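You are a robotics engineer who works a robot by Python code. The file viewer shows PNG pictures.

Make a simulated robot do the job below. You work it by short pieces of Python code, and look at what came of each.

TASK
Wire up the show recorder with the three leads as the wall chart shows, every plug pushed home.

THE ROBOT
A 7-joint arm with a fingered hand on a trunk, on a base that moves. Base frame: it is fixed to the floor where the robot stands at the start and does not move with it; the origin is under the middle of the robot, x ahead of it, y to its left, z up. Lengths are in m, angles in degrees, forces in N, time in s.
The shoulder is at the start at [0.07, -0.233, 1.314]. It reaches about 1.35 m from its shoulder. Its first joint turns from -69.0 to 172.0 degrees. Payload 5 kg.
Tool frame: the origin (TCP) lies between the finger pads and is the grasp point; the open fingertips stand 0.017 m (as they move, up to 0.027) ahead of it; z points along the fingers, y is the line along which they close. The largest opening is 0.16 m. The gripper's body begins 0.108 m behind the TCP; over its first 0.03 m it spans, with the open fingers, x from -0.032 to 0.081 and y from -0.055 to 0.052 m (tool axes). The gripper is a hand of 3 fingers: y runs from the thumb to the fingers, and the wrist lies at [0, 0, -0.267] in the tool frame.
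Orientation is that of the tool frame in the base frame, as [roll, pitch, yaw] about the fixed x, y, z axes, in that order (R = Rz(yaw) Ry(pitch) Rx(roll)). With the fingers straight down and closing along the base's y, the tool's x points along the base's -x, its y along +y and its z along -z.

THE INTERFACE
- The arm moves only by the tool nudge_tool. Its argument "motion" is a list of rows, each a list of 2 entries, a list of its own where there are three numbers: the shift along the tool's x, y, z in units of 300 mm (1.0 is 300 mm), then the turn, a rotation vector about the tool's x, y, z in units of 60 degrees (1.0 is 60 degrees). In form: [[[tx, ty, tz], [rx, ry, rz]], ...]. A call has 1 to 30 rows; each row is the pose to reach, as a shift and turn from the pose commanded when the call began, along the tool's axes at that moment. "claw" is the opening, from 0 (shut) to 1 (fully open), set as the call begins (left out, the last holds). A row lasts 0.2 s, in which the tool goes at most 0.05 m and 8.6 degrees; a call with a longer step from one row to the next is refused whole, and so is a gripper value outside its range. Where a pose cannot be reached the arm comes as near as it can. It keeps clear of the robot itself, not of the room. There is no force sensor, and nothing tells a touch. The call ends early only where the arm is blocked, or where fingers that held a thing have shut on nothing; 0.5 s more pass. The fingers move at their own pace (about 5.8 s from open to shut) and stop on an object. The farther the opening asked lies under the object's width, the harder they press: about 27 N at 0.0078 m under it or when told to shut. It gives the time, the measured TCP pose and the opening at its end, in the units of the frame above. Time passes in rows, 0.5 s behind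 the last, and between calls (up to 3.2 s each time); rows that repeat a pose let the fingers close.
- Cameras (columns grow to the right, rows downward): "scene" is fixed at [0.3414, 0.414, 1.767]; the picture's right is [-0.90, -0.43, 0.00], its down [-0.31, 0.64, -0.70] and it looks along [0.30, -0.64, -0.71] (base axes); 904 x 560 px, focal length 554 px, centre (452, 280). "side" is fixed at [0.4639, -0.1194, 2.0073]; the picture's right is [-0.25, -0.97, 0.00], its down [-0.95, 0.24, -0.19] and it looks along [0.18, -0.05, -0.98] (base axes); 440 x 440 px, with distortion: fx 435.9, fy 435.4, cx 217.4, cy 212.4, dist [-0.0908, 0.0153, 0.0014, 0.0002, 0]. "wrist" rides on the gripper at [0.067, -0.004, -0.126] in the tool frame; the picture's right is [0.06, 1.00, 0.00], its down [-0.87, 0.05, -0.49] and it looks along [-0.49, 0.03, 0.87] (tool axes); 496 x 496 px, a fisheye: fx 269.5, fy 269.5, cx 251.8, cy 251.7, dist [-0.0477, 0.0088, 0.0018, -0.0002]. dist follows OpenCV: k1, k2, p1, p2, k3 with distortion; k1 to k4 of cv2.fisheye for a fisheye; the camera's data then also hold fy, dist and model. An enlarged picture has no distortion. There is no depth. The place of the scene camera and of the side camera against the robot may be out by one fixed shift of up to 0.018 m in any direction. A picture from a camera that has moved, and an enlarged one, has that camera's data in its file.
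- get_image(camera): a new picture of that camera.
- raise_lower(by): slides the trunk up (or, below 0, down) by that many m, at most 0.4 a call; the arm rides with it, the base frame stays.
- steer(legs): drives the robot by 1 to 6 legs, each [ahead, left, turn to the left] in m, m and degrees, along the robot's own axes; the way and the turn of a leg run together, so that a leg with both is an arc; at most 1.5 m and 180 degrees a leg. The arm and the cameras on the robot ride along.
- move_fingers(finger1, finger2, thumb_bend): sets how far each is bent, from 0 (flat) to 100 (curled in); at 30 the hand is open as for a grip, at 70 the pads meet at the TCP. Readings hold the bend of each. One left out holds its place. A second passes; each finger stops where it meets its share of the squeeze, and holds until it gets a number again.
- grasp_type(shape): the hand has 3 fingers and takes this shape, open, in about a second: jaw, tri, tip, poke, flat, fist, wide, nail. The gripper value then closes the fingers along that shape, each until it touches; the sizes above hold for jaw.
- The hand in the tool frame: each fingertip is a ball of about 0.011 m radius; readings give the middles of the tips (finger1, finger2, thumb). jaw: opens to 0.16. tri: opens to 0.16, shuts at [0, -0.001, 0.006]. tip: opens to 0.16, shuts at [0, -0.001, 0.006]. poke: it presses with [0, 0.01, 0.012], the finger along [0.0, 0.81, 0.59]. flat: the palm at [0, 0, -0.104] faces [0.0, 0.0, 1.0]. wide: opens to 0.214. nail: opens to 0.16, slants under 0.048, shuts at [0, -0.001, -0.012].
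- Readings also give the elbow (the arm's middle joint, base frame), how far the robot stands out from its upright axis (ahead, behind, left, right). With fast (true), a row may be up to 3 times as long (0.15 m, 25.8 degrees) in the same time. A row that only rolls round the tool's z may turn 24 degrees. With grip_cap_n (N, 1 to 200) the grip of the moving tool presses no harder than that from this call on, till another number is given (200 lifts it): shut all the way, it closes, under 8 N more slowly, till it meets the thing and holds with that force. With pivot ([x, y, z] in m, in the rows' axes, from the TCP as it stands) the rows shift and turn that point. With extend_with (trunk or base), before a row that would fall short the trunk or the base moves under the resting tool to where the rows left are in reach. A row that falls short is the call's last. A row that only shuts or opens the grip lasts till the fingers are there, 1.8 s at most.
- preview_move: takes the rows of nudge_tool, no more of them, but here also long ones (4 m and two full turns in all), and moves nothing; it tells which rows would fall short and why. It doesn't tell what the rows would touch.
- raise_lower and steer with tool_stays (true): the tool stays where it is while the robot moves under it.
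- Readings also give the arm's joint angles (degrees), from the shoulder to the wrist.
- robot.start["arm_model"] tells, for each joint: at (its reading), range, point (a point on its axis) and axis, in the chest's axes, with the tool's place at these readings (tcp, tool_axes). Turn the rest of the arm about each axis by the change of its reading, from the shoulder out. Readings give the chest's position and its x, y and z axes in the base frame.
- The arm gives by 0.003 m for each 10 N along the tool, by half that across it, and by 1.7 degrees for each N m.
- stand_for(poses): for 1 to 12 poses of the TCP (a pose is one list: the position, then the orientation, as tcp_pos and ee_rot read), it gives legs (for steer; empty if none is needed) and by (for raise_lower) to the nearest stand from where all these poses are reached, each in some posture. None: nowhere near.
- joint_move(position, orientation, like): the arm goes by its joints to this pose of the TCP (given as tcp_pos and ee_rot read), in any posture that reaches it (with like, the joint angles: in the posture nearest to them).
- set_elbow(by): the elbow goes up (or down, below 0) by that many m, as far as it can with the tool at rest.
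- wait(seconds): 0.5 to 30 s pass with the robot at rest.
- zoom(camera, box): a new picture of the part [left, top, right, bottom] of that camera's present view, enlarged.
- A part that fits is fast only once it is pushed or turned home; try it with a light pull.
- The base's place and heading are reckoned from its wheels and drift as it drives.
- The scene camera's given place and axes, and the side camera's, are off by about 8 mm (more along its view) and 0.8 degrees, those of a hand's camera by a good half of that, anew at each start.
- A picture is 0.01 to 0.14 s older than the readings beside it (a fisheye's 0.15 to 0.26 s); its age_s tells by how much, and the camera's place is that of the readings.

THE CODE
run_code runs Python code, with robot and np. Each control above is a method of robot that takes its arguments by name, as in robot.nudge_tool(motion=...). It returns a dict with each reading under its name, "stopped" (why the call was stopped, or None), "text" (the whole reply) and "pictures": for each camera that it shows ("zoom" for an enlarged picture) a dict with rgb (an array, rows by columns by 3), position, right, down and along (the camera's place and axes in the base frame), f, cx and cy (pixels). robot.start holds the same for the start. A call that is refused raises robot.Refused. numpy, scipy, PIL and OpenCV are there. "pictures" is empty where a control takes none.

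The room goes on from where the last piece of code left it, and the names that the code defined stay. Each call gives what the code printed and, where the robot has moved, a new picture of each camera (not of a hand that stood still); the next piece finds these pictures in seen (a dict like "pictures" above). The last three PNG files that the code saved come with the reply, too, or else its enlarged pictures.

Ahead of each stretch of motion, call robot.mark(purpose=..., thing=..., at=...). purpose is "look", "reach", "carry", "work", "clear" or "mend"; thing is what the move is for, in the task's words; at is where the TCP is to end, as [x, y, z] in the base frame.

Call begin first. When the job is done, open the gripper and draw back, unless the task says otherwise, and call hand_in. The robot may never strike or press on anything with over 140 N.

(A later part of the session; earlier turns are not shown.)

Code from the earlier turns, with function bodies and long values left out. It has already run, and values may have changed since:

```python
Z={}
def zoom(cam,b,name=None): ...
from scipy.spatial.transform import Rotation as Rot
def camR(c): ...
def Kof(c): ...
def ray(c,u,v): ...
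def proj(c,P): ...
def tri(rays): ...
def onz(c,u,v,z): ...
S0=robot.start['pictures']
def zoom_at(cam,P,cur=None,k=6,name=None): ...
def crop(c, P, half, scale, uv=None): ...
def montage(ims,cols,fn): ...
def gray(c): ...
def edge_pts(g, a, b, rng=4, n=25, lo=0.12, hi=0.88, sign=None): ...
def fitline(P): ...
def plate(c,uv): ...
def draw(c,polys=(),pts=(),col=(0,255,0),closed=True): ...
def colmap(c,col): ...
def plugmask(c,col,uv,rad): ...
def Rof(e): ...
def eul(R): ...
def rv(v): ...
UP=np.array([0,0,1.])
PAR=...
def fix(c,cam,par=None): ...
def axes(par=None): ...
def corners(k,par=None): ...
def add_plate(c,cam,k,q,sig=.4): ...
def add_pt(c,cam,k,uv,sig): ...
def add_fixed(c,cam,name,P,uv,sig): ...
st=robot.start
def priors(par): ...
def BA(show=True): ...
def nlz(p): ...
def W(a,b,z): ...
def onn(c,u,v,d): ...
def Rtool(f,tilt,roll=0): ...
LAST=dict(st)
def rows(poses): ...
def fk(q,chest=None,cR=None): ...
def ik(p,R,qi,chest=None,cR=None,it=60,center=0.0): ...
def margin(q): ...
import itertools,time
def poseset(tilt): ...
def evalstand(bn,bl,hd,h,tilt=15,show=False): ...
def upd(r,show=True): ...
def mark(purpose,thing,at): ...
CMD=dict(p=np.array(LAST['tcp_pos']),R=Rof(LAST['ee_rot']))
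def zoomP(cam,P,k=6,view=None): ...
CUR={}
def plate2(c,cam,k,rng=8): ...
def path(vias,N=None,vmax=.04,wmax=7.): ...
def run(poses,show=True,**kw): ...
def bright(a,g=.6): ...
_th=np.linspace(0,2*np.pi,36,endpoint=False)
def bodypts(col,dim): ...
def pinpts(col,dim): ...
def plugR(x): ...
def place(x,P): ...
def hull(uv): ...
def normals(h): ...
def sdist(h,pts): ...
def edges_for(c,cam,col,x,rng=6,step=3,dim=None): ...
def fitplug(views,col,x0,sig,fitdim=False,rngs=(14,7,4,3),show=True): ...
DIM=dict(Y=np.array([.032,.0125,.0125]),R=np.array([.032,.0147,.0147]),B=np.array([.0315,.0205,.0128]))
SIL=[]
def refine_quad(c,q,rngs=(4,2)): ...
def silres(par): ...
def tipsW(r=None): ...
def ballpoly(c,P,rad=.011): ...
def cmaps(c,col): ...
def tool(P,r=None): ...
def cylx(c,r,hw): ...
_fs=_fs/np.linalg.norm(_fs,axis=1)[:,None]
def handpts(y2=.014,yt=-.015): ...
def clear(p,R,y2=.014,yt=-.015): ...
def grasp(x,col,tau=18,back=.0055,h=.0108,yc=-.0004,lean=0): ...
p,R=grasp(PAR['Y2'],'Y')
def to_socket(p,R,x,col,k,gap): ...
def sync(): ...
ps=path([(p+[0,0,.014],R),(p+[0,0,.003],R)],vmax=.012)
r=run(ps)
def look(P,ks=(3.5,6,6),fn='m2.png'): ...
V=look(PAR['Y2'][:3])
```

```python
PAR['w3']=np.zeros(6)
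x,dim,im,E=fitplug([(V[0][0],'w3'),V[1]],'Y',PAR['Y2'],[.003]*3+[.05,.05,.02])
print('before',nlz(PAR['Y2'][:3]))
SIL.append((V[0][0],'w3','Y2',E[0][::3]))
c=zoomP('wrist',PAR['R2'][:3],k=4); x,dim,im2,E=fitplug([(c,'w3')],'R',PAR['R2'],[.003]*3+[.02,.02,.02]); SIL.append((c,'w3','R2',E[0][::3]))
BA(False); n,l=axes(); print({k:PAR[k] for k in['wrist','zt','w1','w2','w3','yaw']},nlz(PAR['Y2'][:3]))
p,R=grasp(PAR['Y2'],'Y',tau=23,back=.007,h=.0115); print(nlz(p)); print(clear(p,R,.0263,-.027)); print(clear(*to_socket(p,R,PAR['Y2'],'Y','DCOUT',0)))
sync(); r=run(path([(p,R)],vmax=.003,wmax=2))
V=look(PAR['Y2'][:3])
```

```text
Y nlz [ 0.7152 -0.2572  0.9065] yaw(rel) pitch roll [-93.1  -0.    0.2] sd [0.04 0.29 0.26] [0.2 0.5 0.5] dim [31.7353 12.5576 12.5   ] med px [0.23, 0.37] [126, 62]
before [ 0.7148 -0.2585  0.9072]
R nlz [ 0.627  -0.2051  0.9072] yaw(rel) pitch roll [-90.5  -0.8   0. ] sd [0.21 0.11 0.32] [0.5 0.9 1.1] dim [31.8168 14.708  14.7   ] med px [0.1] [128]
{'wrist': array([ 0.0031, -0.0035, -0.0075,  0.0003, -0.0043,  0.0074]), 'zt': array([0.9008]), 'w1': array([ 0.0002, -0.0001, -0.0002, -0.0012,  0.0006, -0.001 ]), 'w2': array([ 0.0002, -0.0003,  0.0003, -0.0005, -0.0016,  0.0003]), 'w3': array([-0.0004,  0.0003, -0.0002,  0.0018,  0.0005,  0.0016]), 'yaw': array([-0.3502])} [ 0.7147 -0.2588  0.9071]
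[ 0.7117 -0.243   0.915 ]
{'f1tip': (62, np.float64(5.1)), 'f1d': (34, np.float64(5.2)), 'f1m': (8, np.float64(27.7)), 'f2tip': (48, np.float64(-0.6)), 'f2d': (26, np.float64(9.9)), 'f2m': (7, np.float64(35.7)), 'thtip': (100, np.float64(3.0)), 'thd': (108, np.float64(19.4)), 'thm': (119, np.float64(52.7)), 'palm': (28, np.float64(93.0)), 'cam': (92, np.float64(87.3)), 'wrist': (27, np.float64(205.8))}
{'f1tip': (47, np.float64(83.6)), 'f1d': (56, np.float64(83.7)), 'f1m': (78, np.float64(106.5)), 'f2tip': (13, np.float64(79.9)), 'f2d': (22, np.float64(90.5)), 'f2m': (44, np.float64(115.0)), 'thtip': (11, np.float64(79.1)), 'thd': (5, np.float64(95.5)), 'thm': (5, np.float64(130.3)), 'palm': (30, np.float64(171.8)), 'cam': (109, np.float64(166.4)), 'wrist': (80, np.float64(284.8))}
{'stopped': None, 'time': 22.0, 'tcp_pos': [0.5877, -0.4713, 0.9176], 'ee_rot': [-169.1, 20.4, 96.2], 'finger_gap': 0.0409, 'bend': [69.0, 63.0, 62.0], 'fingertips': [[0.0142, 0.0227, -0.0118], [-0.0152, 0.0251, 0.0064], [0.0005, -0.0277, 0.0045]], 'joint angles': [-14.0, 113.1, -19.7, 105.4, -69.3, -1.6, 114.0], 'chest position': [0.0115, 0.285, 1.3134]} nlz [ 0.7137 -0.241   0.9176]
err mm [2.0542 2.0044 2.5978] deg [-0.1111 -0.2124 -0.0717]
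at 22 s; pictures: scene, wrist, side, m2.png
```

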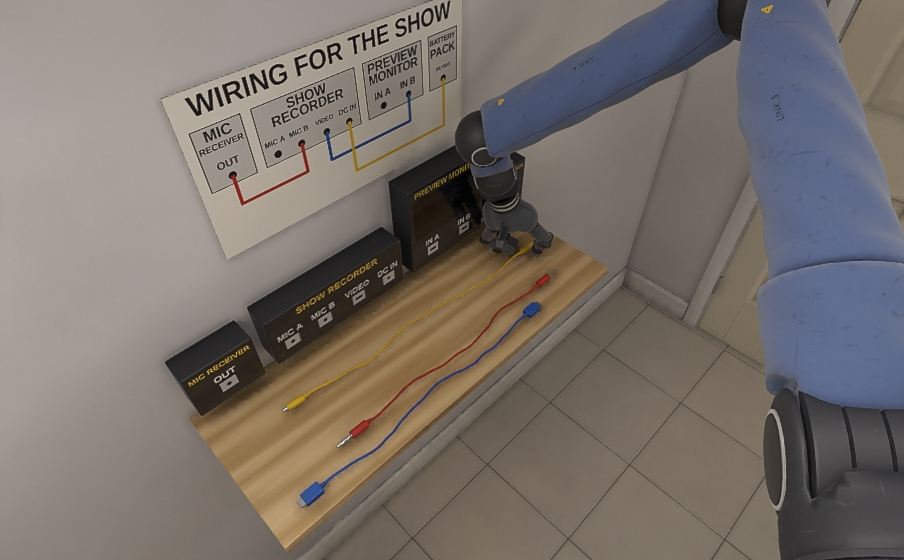

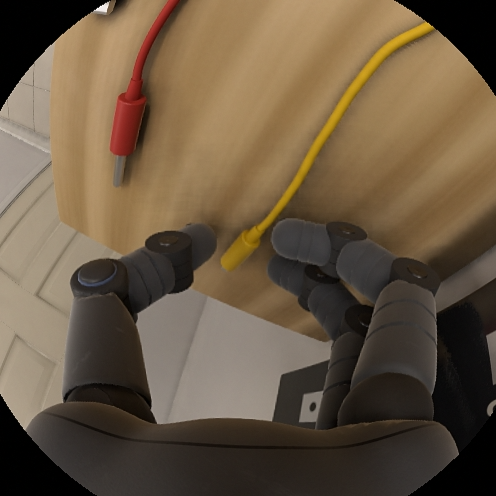

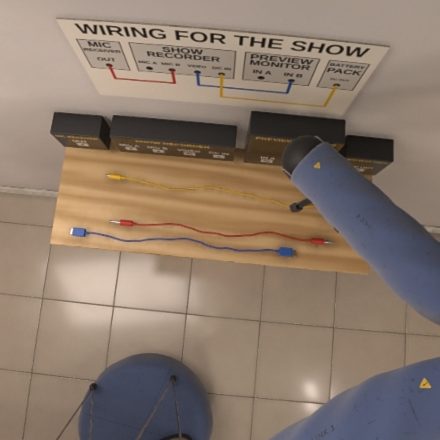

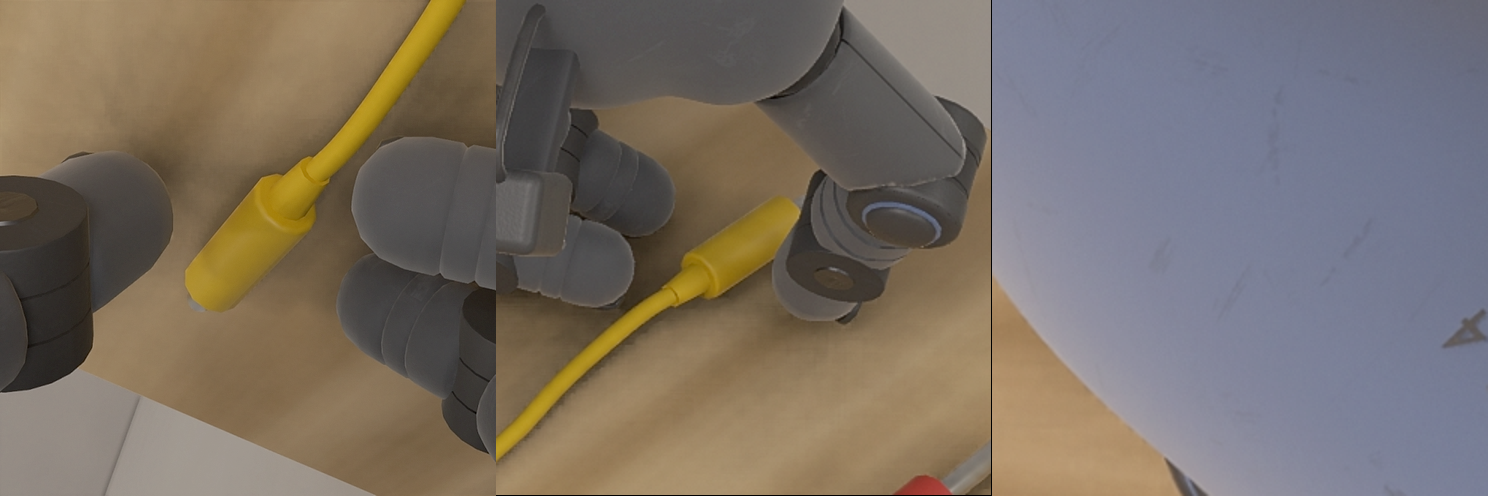

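```python
def relplug(x,col,r=None):
    t=tipsW(r); q=(t-x[:3])@plugR(np.r_[x[:5],x[5] if col=='B' else 0])
    print('tips in plug frame (fwd,left,up) mm: f1',np.round(q[0]*1000,1),'f2',np.round(q[1]*1000,1),'th',np.round(q[2]*1000,1))
print(V[0][0]['position'],np.array(LAST['tcp_pos'])+Rof(LAST['ee_rot'])@tool(S0['wrist']['position'],st))
x,dim,im,E=fitplug([V[0]],'Y',PAR['Y2'],[.003]*3+[.02,.02,.02]); relplug(x,'Y')
mark('reach','yellow lead plug',p)
r=upd(robot.move_fingers(finger2=66.5,thumb_bend=66.5)); CUR.clear()
V=look(PAR['Y2'][:3]); x,dim,im,E=fitplug([V[0]],'Y',PAR['Y2'],[.003]*3+[.02,.02,.02]); relplug(x,'Y')
```

```text
[ 0.5943 -0.3654  1.0116] [ 0.5962 -0.3641  1.0102]
Y nlz [ 0.7143 -0.2605  0.9055] yaw(rel) pitch roll [-93.3   1.5   0.1] sd [0.09 0.66 0.57] [0.3 0.7 1.1] dim [31.7353 12.5576 12.5   ] med px [0.26] [113]
tips in plug frame (fwd,left,up) mm: f1 [-44.9  11.8  15.2] f2 [-15.1  27.7   7.5] th [ -5.9 -26.4  12.9]
{'stopped': None, 'time': 23.3, 'tcp_pos': [0.587, -0.472, 0.9153], 'ee_rot': [-168.8, 20.2, 96.4], 'finger_gap': 0.034, 'bend': [69.0, 66.0, 66.0], 'fingertips': [[0.0142, 0.0227, -0.0118], [-0.0157, 0.0189, 0.0046], [-0.0005, -0.0197, 0.0053]], 'joint angles': [-14.2, 112.9, -19.5, 105.2, -69.4, -1.4, 113.8], 'chest position': [0.0119, 0.2851, 1.3134]} nlz [ 0.7133 -0.2419  0.9153]
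Y nlz [ 0.7145 -0.258   0.9066] yaw(rel) pitch roll [-93.1   0.6   0.1] sd [0.08 0.57 0.47] [0.3 0.5 1.1] dim [31.7353 12.5576 12.5   ] med px [0.21] [92]
tips in plug frame (fwd,left,up) mm: f1 [-41.7  11.5  10.9] f2 [-9.3 21.9  6.5] th [ -5.  -19.3   7.6]
at 23 s; pictures: scene, wrist, side, m2.png
```

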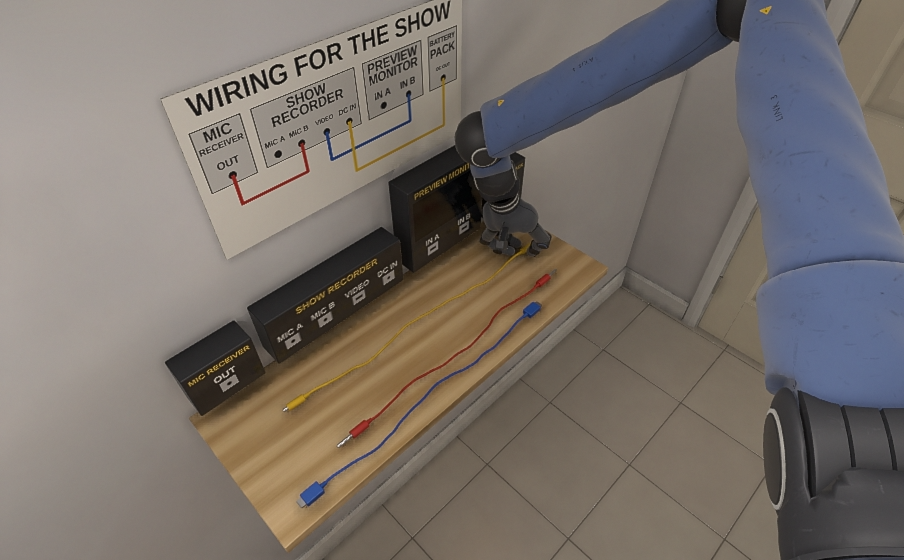

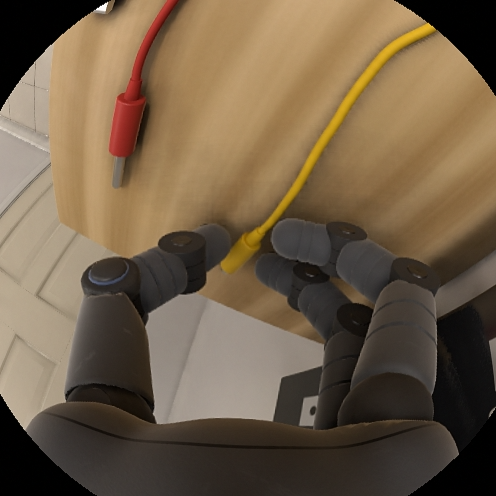

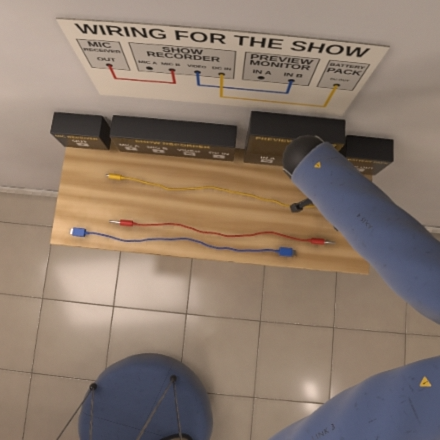

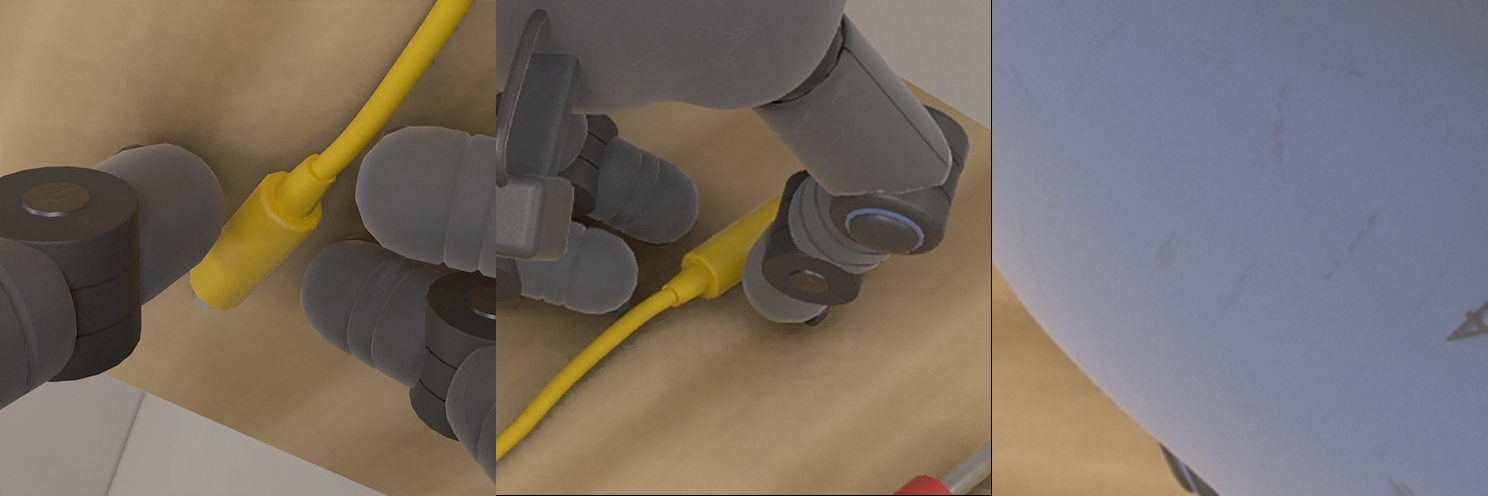

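```python
CT=tool(S0['wrist']['position'],st); CRt=camR(S0['wrist'])@Rof(st['ee_rot'])
def now():
    c=robot.get_image(camera='wrist')['pictures']['wrist']; CUR['wrist']=c
    R=camR(c).T@CRt; p=np.array(c['position'])-R@CT; LAST.update(tcp_pos=p.tolist(),ee_rot=eul(R).tolist()); return p,R
def shift(d,N=2,**kw):
    p0=CMD['p'].copy(); return run([(p0+np.array(d)*(i+1)/N,CMD['R']) for i in range(N)],**kw)
print(now()[0],LAST['ee_rot'])
r=shift(W(-.0015,0,-.0015))
r=upd(robot.move_fingers(finger2=75,thumb_bend=75)); CUR.clear()
```

```text
[ 0.5862 -0.4717  0.9168] [-168.75040095359822, 20.02569792556244, 96.33301427358506]
{'stopped': None, 'time': 24.2, 'tcp_pos': [0.5867, -0.4718, 0.9164], 'ee_rot': [-169.1, 20.3, 96.2], 'finger_gap': 0.034, 'bend': [69.0, 67.0, 66.0], 'fingertips': [[0.0142, 0.0227, -0.0118], [-0.0146, 0.0191, 0.0056], [0.0008, -0.0201, 0.0047]], 'joint angles': [-13.8, 113.0, -20.0, 105.5, -69.2, -1.8, 114.0], 'chest position': [0.0117, 0.2855, 1.3135]} nlz [ 0.713  -0.2418  0.9164]
err mm [2.7864 1.1916 2.8978] deg [-0.0117 -0.2015 -0.0719]
{'stopped': None, 'time': 25.3, 'tcp_pos': [0.5848, -0.4716, 0.9161], 'ee_rot': [-168.8, 20.1, 96.2], 'finger_gap': 0.0216, 'bend': [69.0, 70.0, 71.0], 'fingertips': [[0.0142, 0.0227, -0.0118], [-0.0144, 0.0124, 0.0034], [-0.0002, -0.007, 0.0011]], 'joint angles': [-14.0, 112.9, -19.8, 105.4, -69.4, -1.5, 113.9], 'chest position': [0.0116, 0.2853, 1.3135]} nlz [ 0.7111 -0.2423  0.9161]
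at 25 s; pictures: scene, wrist, side
```

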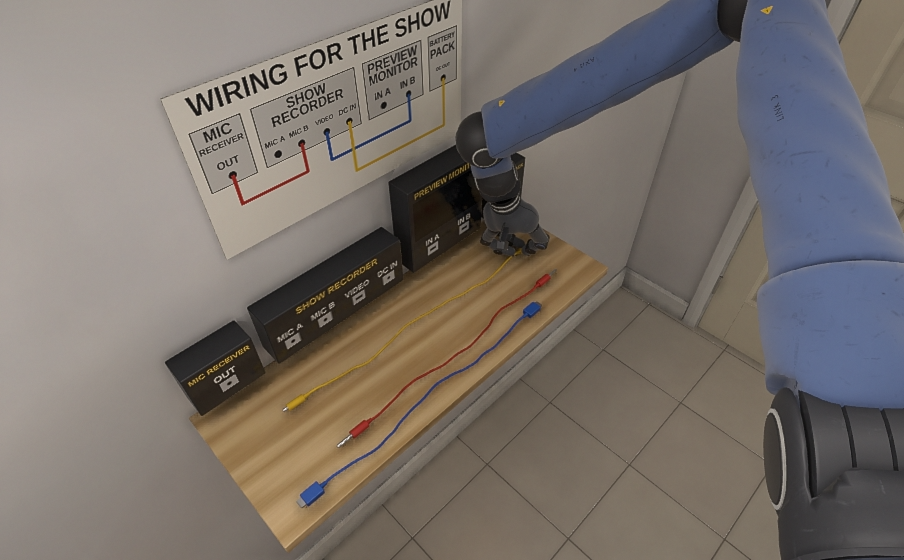

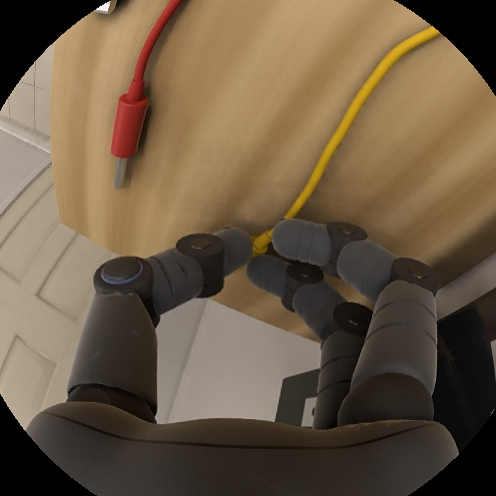

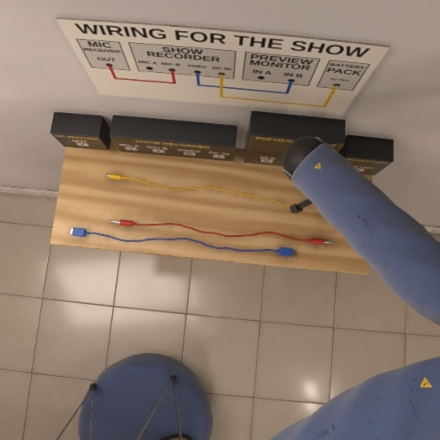

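```python
print(nlz(now()[0]),LAST['ee_rot'])
V=look(PAR['Y2'][:3]); x,dim,im,E=fitplug([V[0],V[1]],'Y',PAR['Y2'],[.003]*3+[.1,.1,.02]); relplug(x,'Y'); montage(im,2,'m1.png')
```

```text
[ 0.7105 -0.2421  0.9162] [-168.8181665721568, 20.053186098556868, 96.29812457463251]
Y nlz [ 0.7151 -0.2541  0.9037] yaw(rel) pitch roll [-96.6 -21.4  -0.2] sd [1.45 1.49 1.62] [7.5 3.7 1.3] dim [31.7353 12.5576 12.5   ] med px [0.79, 1.77] [40, 14]
tips in plug frame (fwd,left,up) mm: f1 [-40.7   6.   -0.5] f2 [-8.8 12.1  9.6] th [-11.7 -11.9   9.3]
at 25 s; pictures: m2.png, m1.png
```

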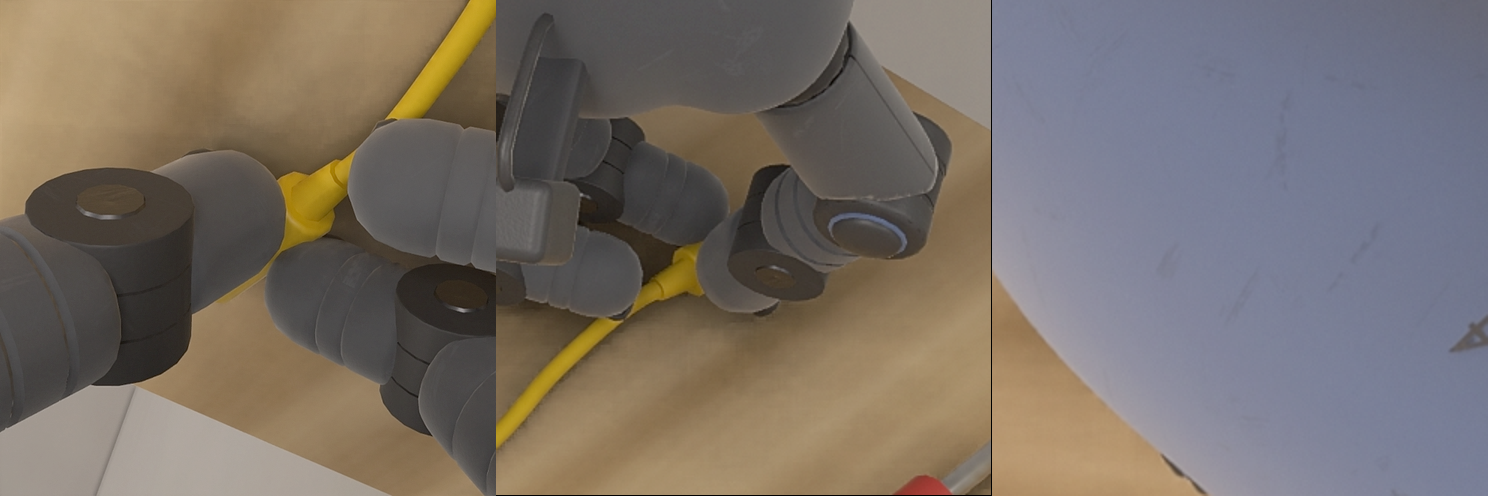

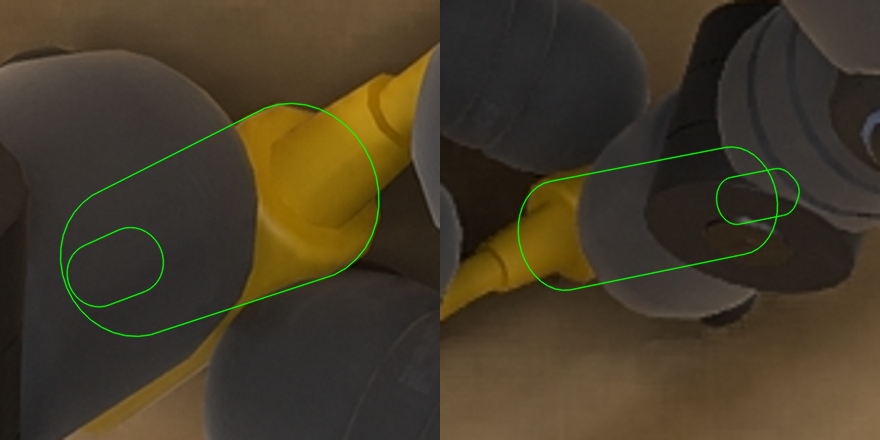

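```python
mark('carry','yellow lead plug',CMD['p']+[0,0,.018])
r=shift([0,0,.018],N=4)
print(nlz(now()[0]),LAST['ee_rot'])
V=look(PAR['Y2'][:3]+[0,0,.01])
```

```text
{'stopped': None, 'time': 26.5, 'tcp_pos': [0.5848, -0.4726, 0.9328], 'ee_rot': [-168.8, 20.0, 96.3], 'finger_gap': 0.0202, 'bend': [69.0, 70.0, 72.0], 'fingertips': [[0.0142, 0.0227, -0.0118], [-0.0144, 0.0124, 0.0034], [0.0002, -0.0065, 0.0006]], 'joint angles': [-12.0, 114.0, -20.8, 106.0, -69.9, -0.5, 113.7], 'chest position': [0.012, 0.285, 1.3135]} nlz [ 0.7115 -0.2432  0.9328]
err mm [ 1.2763 -0.2118  1.2978] deg [ 0.2556  0.1113 -0.0757]
[ 0.7104 -0.2432  0.9329] [-168.82777039592955, 20.026280798819613, 96.25883380646174]
at 27 s; pictures: scene, wrist, side, m2.png
```

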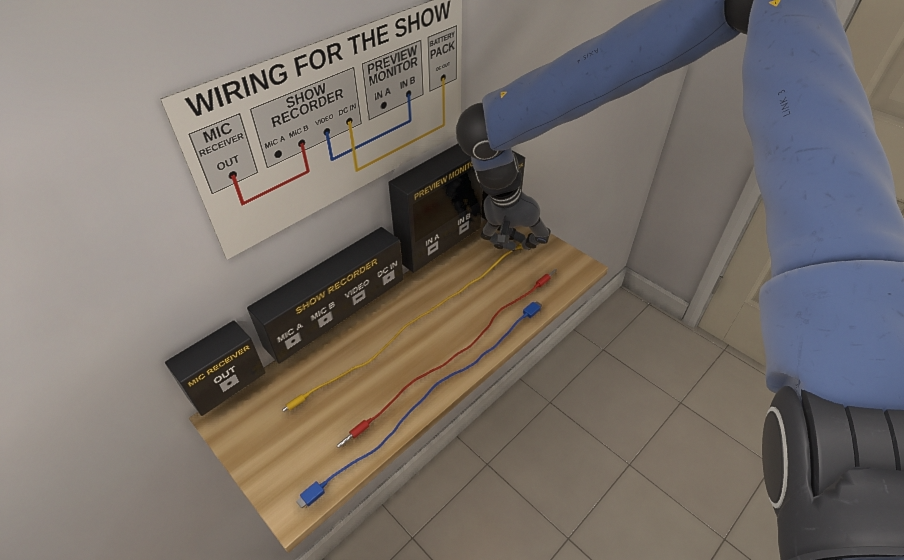

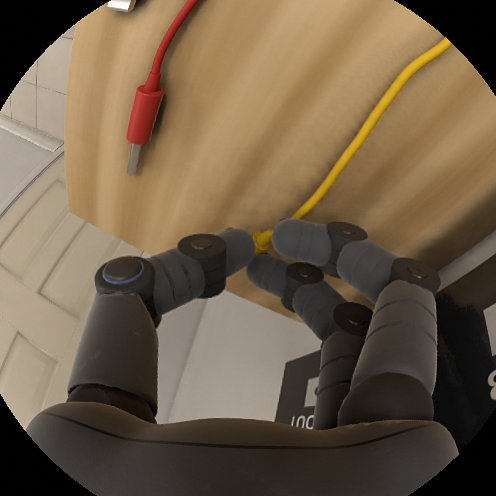

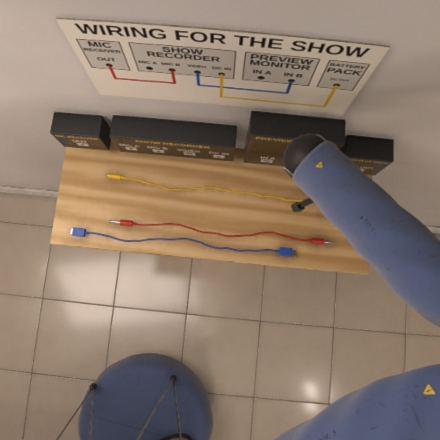

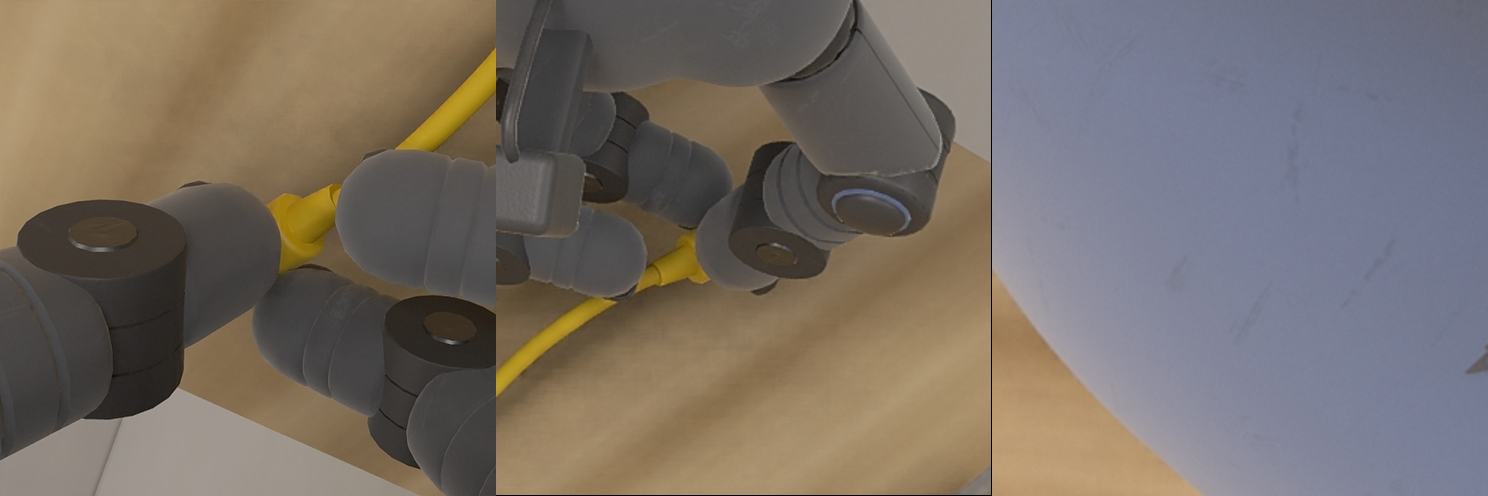

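```python
sync(); p0=CMD['p'].copy(); t=p0+W(-.021,-.02,-.0155)
mark('mend','yellow lead plug',t)
r=run(path([(p0+W(-.019,-.018,-.005),CMD['R']),(t,CMD['R'])],vmax=.008))
r=upd(robot.move_fingers(finger2=64,thumb_bend=64)); CUR.clear()
print(nlz(now()[0]),LAST['ee_rot'])
x0=PAR['Y2'].copy(); x0[:3]+=W(-.017,-.02,0); x0[3]-=.15
V=look(x0[:3]); x,dim,im,E=fitplug([V[0],V[1]],'Y',x0,[.01,.01,.002,.3,.03,.02],rngs=(25,14,7,4,3)); relplug(x,'Y'); montage(im,2,'m1.png')
```

```text
{'stopped': None, 'time': 28.9, 'tcp_pos': [0.5574, -0.4828, 0.9168], 'ee_rot': [-168.9, 20.1, 96.3], 'finger_gap': 0.0201, 'bend': [69.0, 70.0, 72.0], 'fingertips': [[0.0142, 0.0227, -0.0118], [-0.0156, 0.0133, 0.0032], [0.0002, -0.0065, 0.0006]], 'joint angles': [-8.1, 113.8, -27.2, 107.6, -67.5, -2.1, 113.3], 'chest position': [0.0117, 0.2851, 1.3135]} nlz [ 0.6892 -0.2622  0.9168]
err mm [-0.2039  0.9794 -0.5886] deg [-0.0659 -0.0755  0.0659]
{'stopped': None, 'time': 30.1, 'tcp_pos': [0.5574, -0.4828, 0.9167], 'ee_rot': [-168.9, 20.1, 96.3], 'finger_gap': 0.0381, 'bend': [69.0, 64.0, 64.0], 'fingertips': [[0.0142, 0.0227, -0.0118], [-0.015, 0.0225, 0.0057], [0.0006, -0.0255, 0.0054]], 'joint angles': [-8.1, 113.8, -27.2, 107.6, -67.5, -2.0, 113.3], 'chest position': [0.0117, 0.2851, 1.3135]} nlz [ 0.6892 -0.2622  0.9167]
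[ 0.6893 -0.2613  0.9185] [-168.76966390557376, 20.04078573172911, 96.20590390769011]
Y nlz [ 0.6913 -0.2739  0.9082] yaw(rel) pitch roll [-103.6   -0.5    0.1] sd [0.06 0.39 0.33] [0.3 0.5 1.1] dim [31.7353 12.5576 12.5   ] med px [0.26, 0.31] [102, 53]
tips in plug frame (fwd,left,up) mm: f1 [-39.7   3.8  11.9] f2 [-11.8  22.4   6. ] th [  4.5 -25.2   9.9]
at 30 s; pictures: scene, wrist, side, m2.png, m1.png
```

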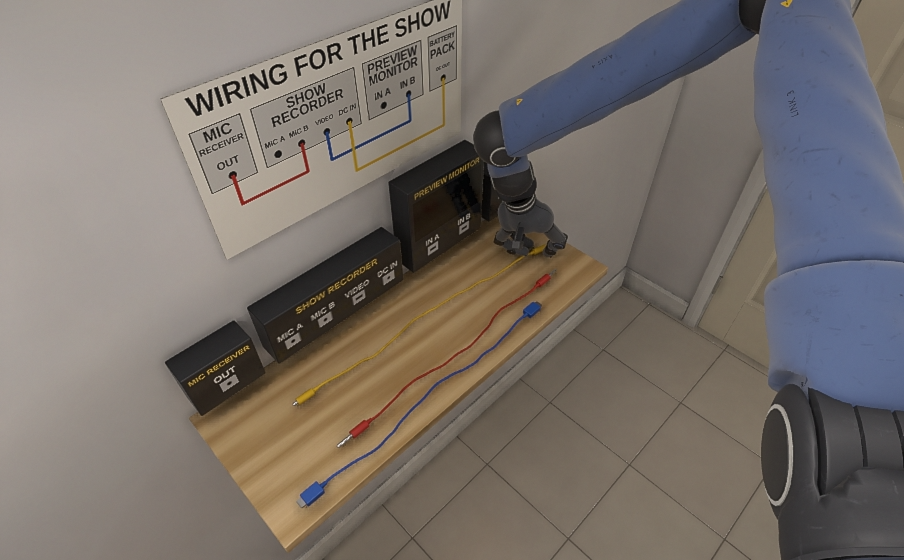

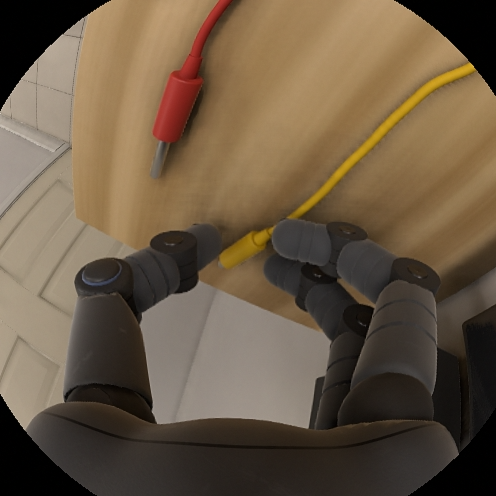

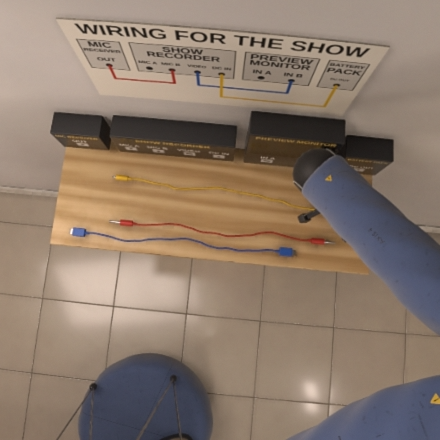

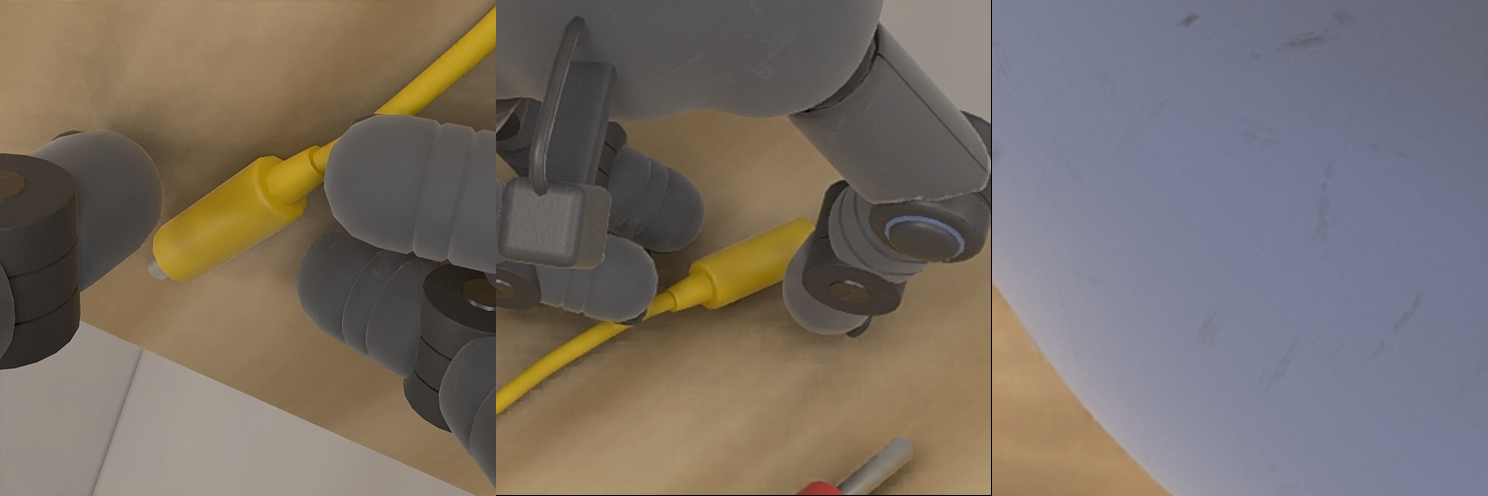

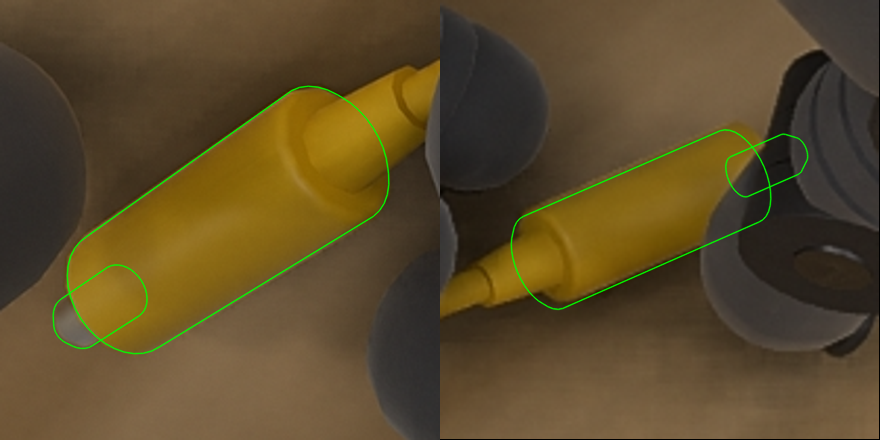

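```python
x,dim,im,E=fitplug([V[1]],'Y',np.r_[x[:2],PAR['zt'][0]+.00628,x[3],0,0],[.01,.01,.0001,.01,.005,.02]); XP=x.copy()
def handpts(y2=.014,yt=-.016):
    H={}
    for nm,xx in(('f1',.015),('f2',-.015)):
        H[nm+'tip']=np.array([xx,y2,-.012])+.010*_fs; H[nm+'d']=cylx((xx,y2+.025,-.022),.0125,.0115); H[nm+'m']=cylx((xx,.074+(y2-.023)*.4,-.053),.0135,.0125)
    H.update({'thtip':np.array([0,yt,-.0133])+.012*_fs,'thd':cylx((0,yt-.0235,-.0215),.0135,.014),'thm':cylx((0,-.069+(yt+.025)*.4,-.056),.015,.018),
       'palm':np.concatenate([np.c_[.034*np.sign(np.cos(_th))*np.abs(np.cos(_th))**.6,.056*np.sign(np.sin(_th))*np.abs(np.sin(_th))**.6,np.full(36,z)] for z in(-.105,-.135,-.167)]),
       'cam':np.array(list(itertools.product([.052,.086],[-.022,.016],[-.152,-.115]))),'wrist':np.array([0,0,-.267])+.055*_fs})
    return H
def ngrasp(x,psi=4,tau=2,xc=-.007,h=.0005):
    psi=np.radians(psi); f=np.array([np.cos(x[3]+psi),np.sin(x[3]+psi),0]); R=Rtool(f,tau)
    p=x[:3]-R@np.array([xc,-.0005,-.006]); p[2]=PAR['zt'][0]+h
    return p,R
p,R=ngrasp(XP); print(clear(p,R,.023,-.025)); print(clear(*to_socket(p,R,XP,'Y','DCOUT',0)))
sync(); p0=CMD['p'].copy(); R0=CMD['R']
def slerp(Ra,Rb,t): return rv(t*Rot.from_matrix(Rb@Ra.T).as_rotvec())@Ra
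ps=path([(p0+[0,0,.016],slerp(R0,R,.08)),(p+[0,0,.032],slerp(R0,R,.8)),(p+[0,0,.018],R)],N=12)
print(robot.preview_move(motion=rows(ps))['text'])
mark('mend','yellow lead plug',p)
r=run(ps,claw=.024/.16)
print(nlz(now()[0]),LAST['ee_rot'],LAST['shape'])
V=look(XP[:3])
```

```text
Y nlz [ 0.6917 -0.2762  0.9071] yaw(rel) pitch roll [-104.5    0.     0. ] sd [0.24 0.33 0.1 ] [0.6 0.3 1.1] dim [31.7353 12.5576 12.5   ] med px [0.25] [54]
{'f1tip': (71, np.float64(2.0)), 'f1d': (41, np.float64(9.1)), 'f1m': (15, np.float64(39.0)), 'f2tip': (76, np.float64(3.0)), 'f2d': (47, np.float64(10.1)), 'f2m': (20, np.float64(40.1)), 'thtip': (119, np.float64(1.8)), 'thd': (138, np.float64(8.0)), 'thm': (155, np.float64(40.8)), 'palm': (48, np.float64(104.2)), 'cam': (74, np.float64(112.4)), 'wrist': (50, np.float64(212.4))}
{'f1tip': (29, np.float64(80.2)), 'f1d': (29, np.float64(87.3)), 'f1m': (31, np.float64(117.2)), 'f2tip': (-1, np.float64(81.2)), 'f2d': (-1, np.float64(88.3)), 'f2m': (1, np.float64(118.3)), 'thtip': (10, np.float64(80.0)), 'thd': (6, np.float64(86.2)), 'thm': (1, np.float64(119.0)), 'palm': (-9, np.float64(182.5)), 'cam': (77, np.float64(190.6)), 'wrist': (-23, np.float64(290.6))}
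every row is in reach
fingertips at the last pose, as now bent (base frame): [[0.586, -0.491, 0.929], [0.57, -0.517, 0.912], [0.537, -0.481, 0.912]]
{'stopped': None, 'time': 33.0, 'tcp_pos': [0.5575, -0.492, 0.9168], 'ee_rot': [179.9, 2.1, 59.8], 'finger_gap': 0.0242, 'bend': [70.0, 70.0, 54.0], 'fingertips': [[0.0147, 0.0219, -0.0119], [-0.0154, 0.0214, -0.0124], [-0.0008, -0.0242, -0.0132]], 'joint angles': [13.9, 113.8, -48.2, 102.6, -54.7, 13.8, 135.9], 'chest position': [0.0091, 0.2848, 1.3145]} nlz [ 0.6925 -0.2708  0.9168]
err mm [-0.9991 -1.2226 -2.5335] deg [-0.1368 -0.0357  0.3403]
[ 0.693  -0.2711  0.9177] [179.83286444178935, 2.062660543728731, 59.80378649260814] nail
at 33 s; pictures: scene, wrist, side, m2.png
```

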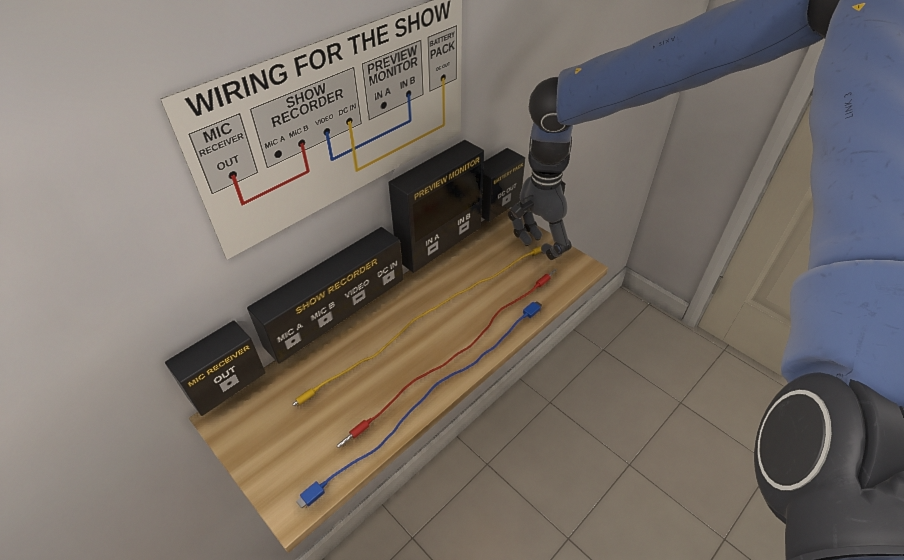

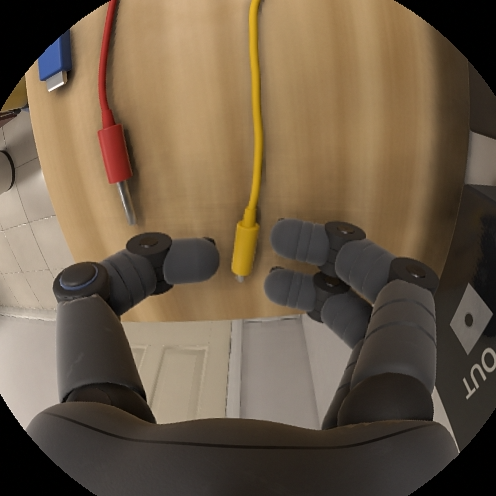

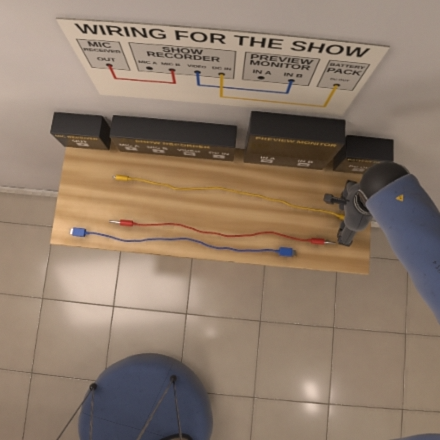

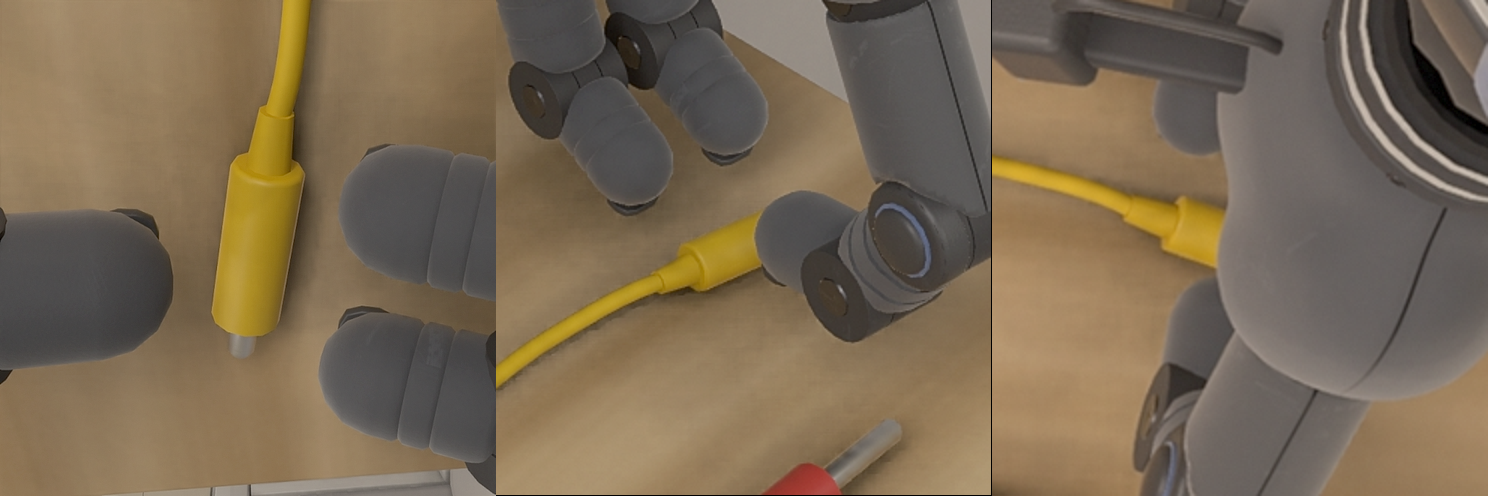

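```python
def intool(x):
    c=tool(x[:3]); f=plugR(x)[:,0]@Rof(LAST['ee_rot']); u=plugR(x)[:,1]@Rof(LAST['ee_rot'])
    print('plug centre in tool mm',np.round(c*1000,1),'psi',round(np.degrees(np.arctan2(-f[1],-f[0])),1),'tau',round(np.degrees(np.arcsin(f[2])),1),'roll',round(np.degrees(np.arcsin(-u[2])),1))
x,dim,im,E=fitplug([V[0]],'Y',XP,[.004,.004,.0007,.05,.005,.02]); intool(x)
p,R=ngrasp(x,h=.0003); sync(); mark('reach','yellow lead plug',p)
r=run(path([(p,R)],vmax=.006))
print(nlz(now()[0]),LAST['ee_rot'])
V=look(XP[:3],fn='m1.png'); x,dim,im,E=fitplug([V[0]],'Y',x,[.004,.004,.002,.05,.005,.02]); intool(x)
```

```text
Y nlz [ 0.6926 -0.2754  0.9073] yaw(rel) pitch roll [-104.4    0.2    0.9] sd [0.11 0.18 0.34] [0.1 0.5 2.1] dim [31.7353 12.5576 12.5   ] med px [0.16] [142]
plug centre in tool mm [-3.8  0.3 10.6] psi 4.3 tau 1.9 roll 0.6
{'stopped': None, 'time': 34.2, 'tcp_pos': [0.5603, -0.492, 0.9004], 'ee_rot': [-180.0, 2.0, 59.1], 'finger_gap': 0.0242, 'bend': [70.0, 70.0, 54.0], 'fingertips': [[0.0147, 0.0219, -0.0119], [-0.0154, 0.0214, -0.0124], [-0.0008, -0.0242, -0.0132]], 'joint angles': [13.4, 112.2, -48.2, 101.8, -54.6, 12.9, 136.2], 'chest position': [0.0093, 0.2848, 1.3145]} nlz [ 0.6951 -0.2699  0.9004]
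err mm [ 0.7308 -1.1048 -0.7335] deg [ 0.      0.     -0.3929]
[ 0.6948 -0.2681  0.9015] [179.92600753212713, 2.049065902370898, 59.278526579931416]
Y nlz [ 0.6921 -0.2746  0.907 ] yaw(rel) pitch roll [-104.3    0.2    0.6] sd [0.11 0.17 0.26] [0.1 0.3 1.3] dim [31.7353 12.5576 12.5   ] med px [0.2] [149]
plug centre in tool mm [-7.  -1.4 -5.3] psi 3.6 tau 1.8 roll 0.4
at 34 s; pictures: scene, wrist, side, m1.png
```

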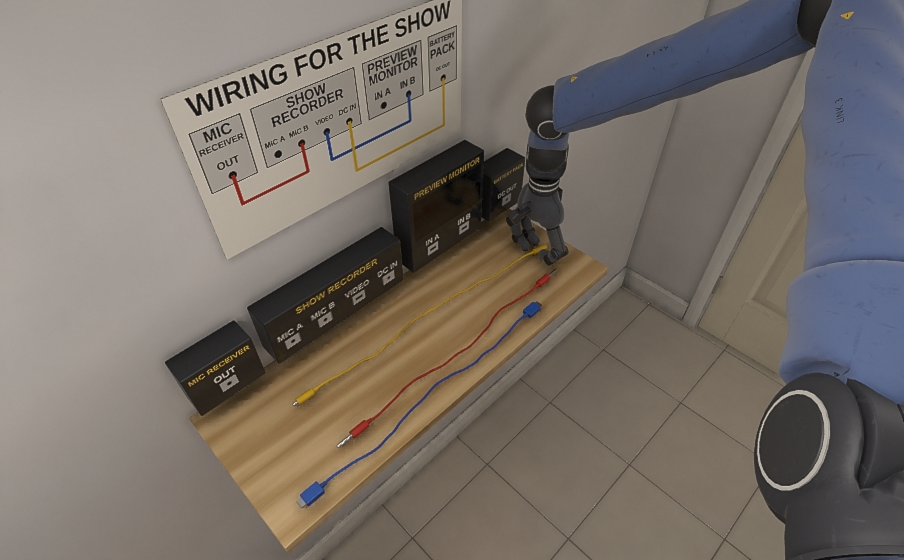

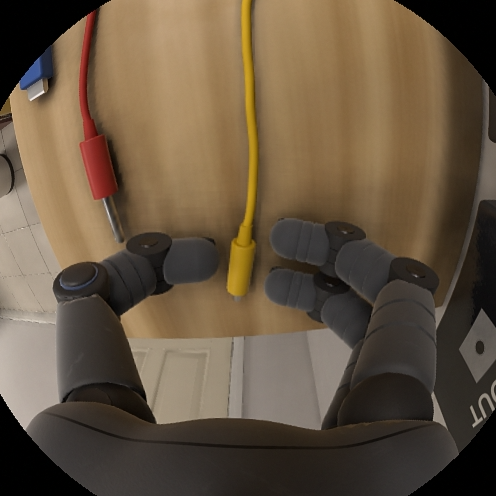

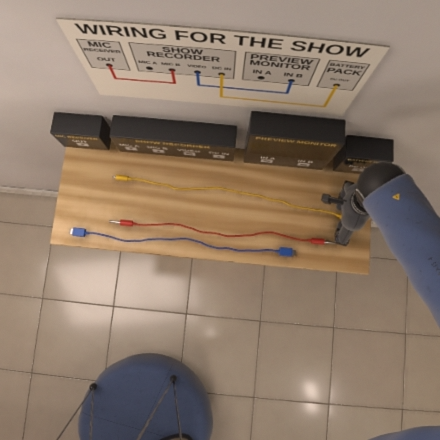

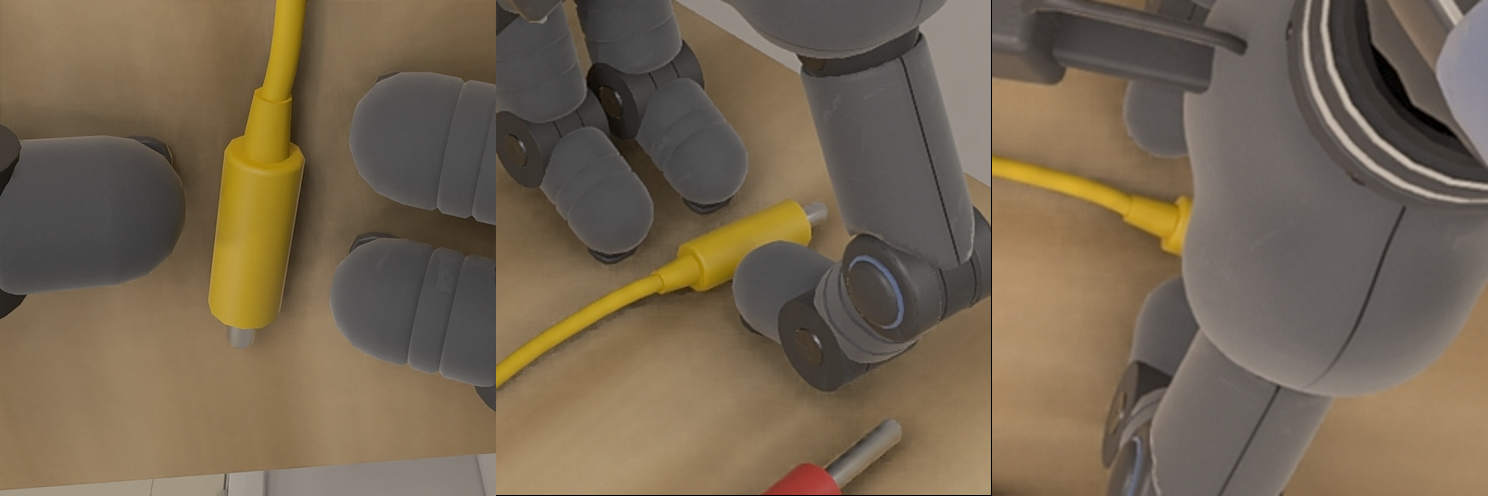

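```python
t=CMD['p']+W(-.0005,0,-.002)
r=run([(t,CMD['R'])]*4,claw=0,grip_cap_n=8)
print(nlz(now()[0]),LAST['ee_rot'])
V=look(XP[:3],fn='m1.png'); x,dim,im,E=fitplug([V[0]],'Y',x,[.003,.003,.002,.1,.03,.02]); intool(x); montage(im,1,'m2.png')
```

```text
{'stopped': None, 'time': 35.5, 'tcp_pos': [0.5601, -0.492, 0.8983], 'ee_rot': [-180.0, 2.0, 59.1], 'finger_gap': 0.0068, 'bend': [74.0, 74.0, 58.0], 'fingertips': [[0.0151, 0.0124, -0.0118], [-0.0156, 0.0126, -0.0119], [-0.0008, -0.0176, -0.0138]], 'joint angles': [13.4, 112.2, -48.3, 101.8, -54.5, 12.8, 136.2], 'chest position': [0.0092, 0.2849, 1.3145]} nlz [ 0.6949 -0.2699  0.8983]
err mm [ 1.0429 -1.1734 -0.8335] deg [ 0.      0.     -0.3929]
[ 0.6948 -0.2691  0.9004] [179.9703546978887, 2.0786527208544863, 59.35005917361184]
Y nlz [ 0.6914 -0.2752  0.9068] yaw(rel) pitch roll [-103.7    0.4    0.6] sd [0.22 0.34 0.57] [0.2 1.  1.1] dim [31.7353 12.5576 12.5   ] med px [0.37] [94]
plug centre in tool mm [-6.8 -2.2 -6.1] psi 3.1 tau 1.7 roll 0.5
at 35 s; pictures: scene, wrist, side, m1.png, m2.png
```

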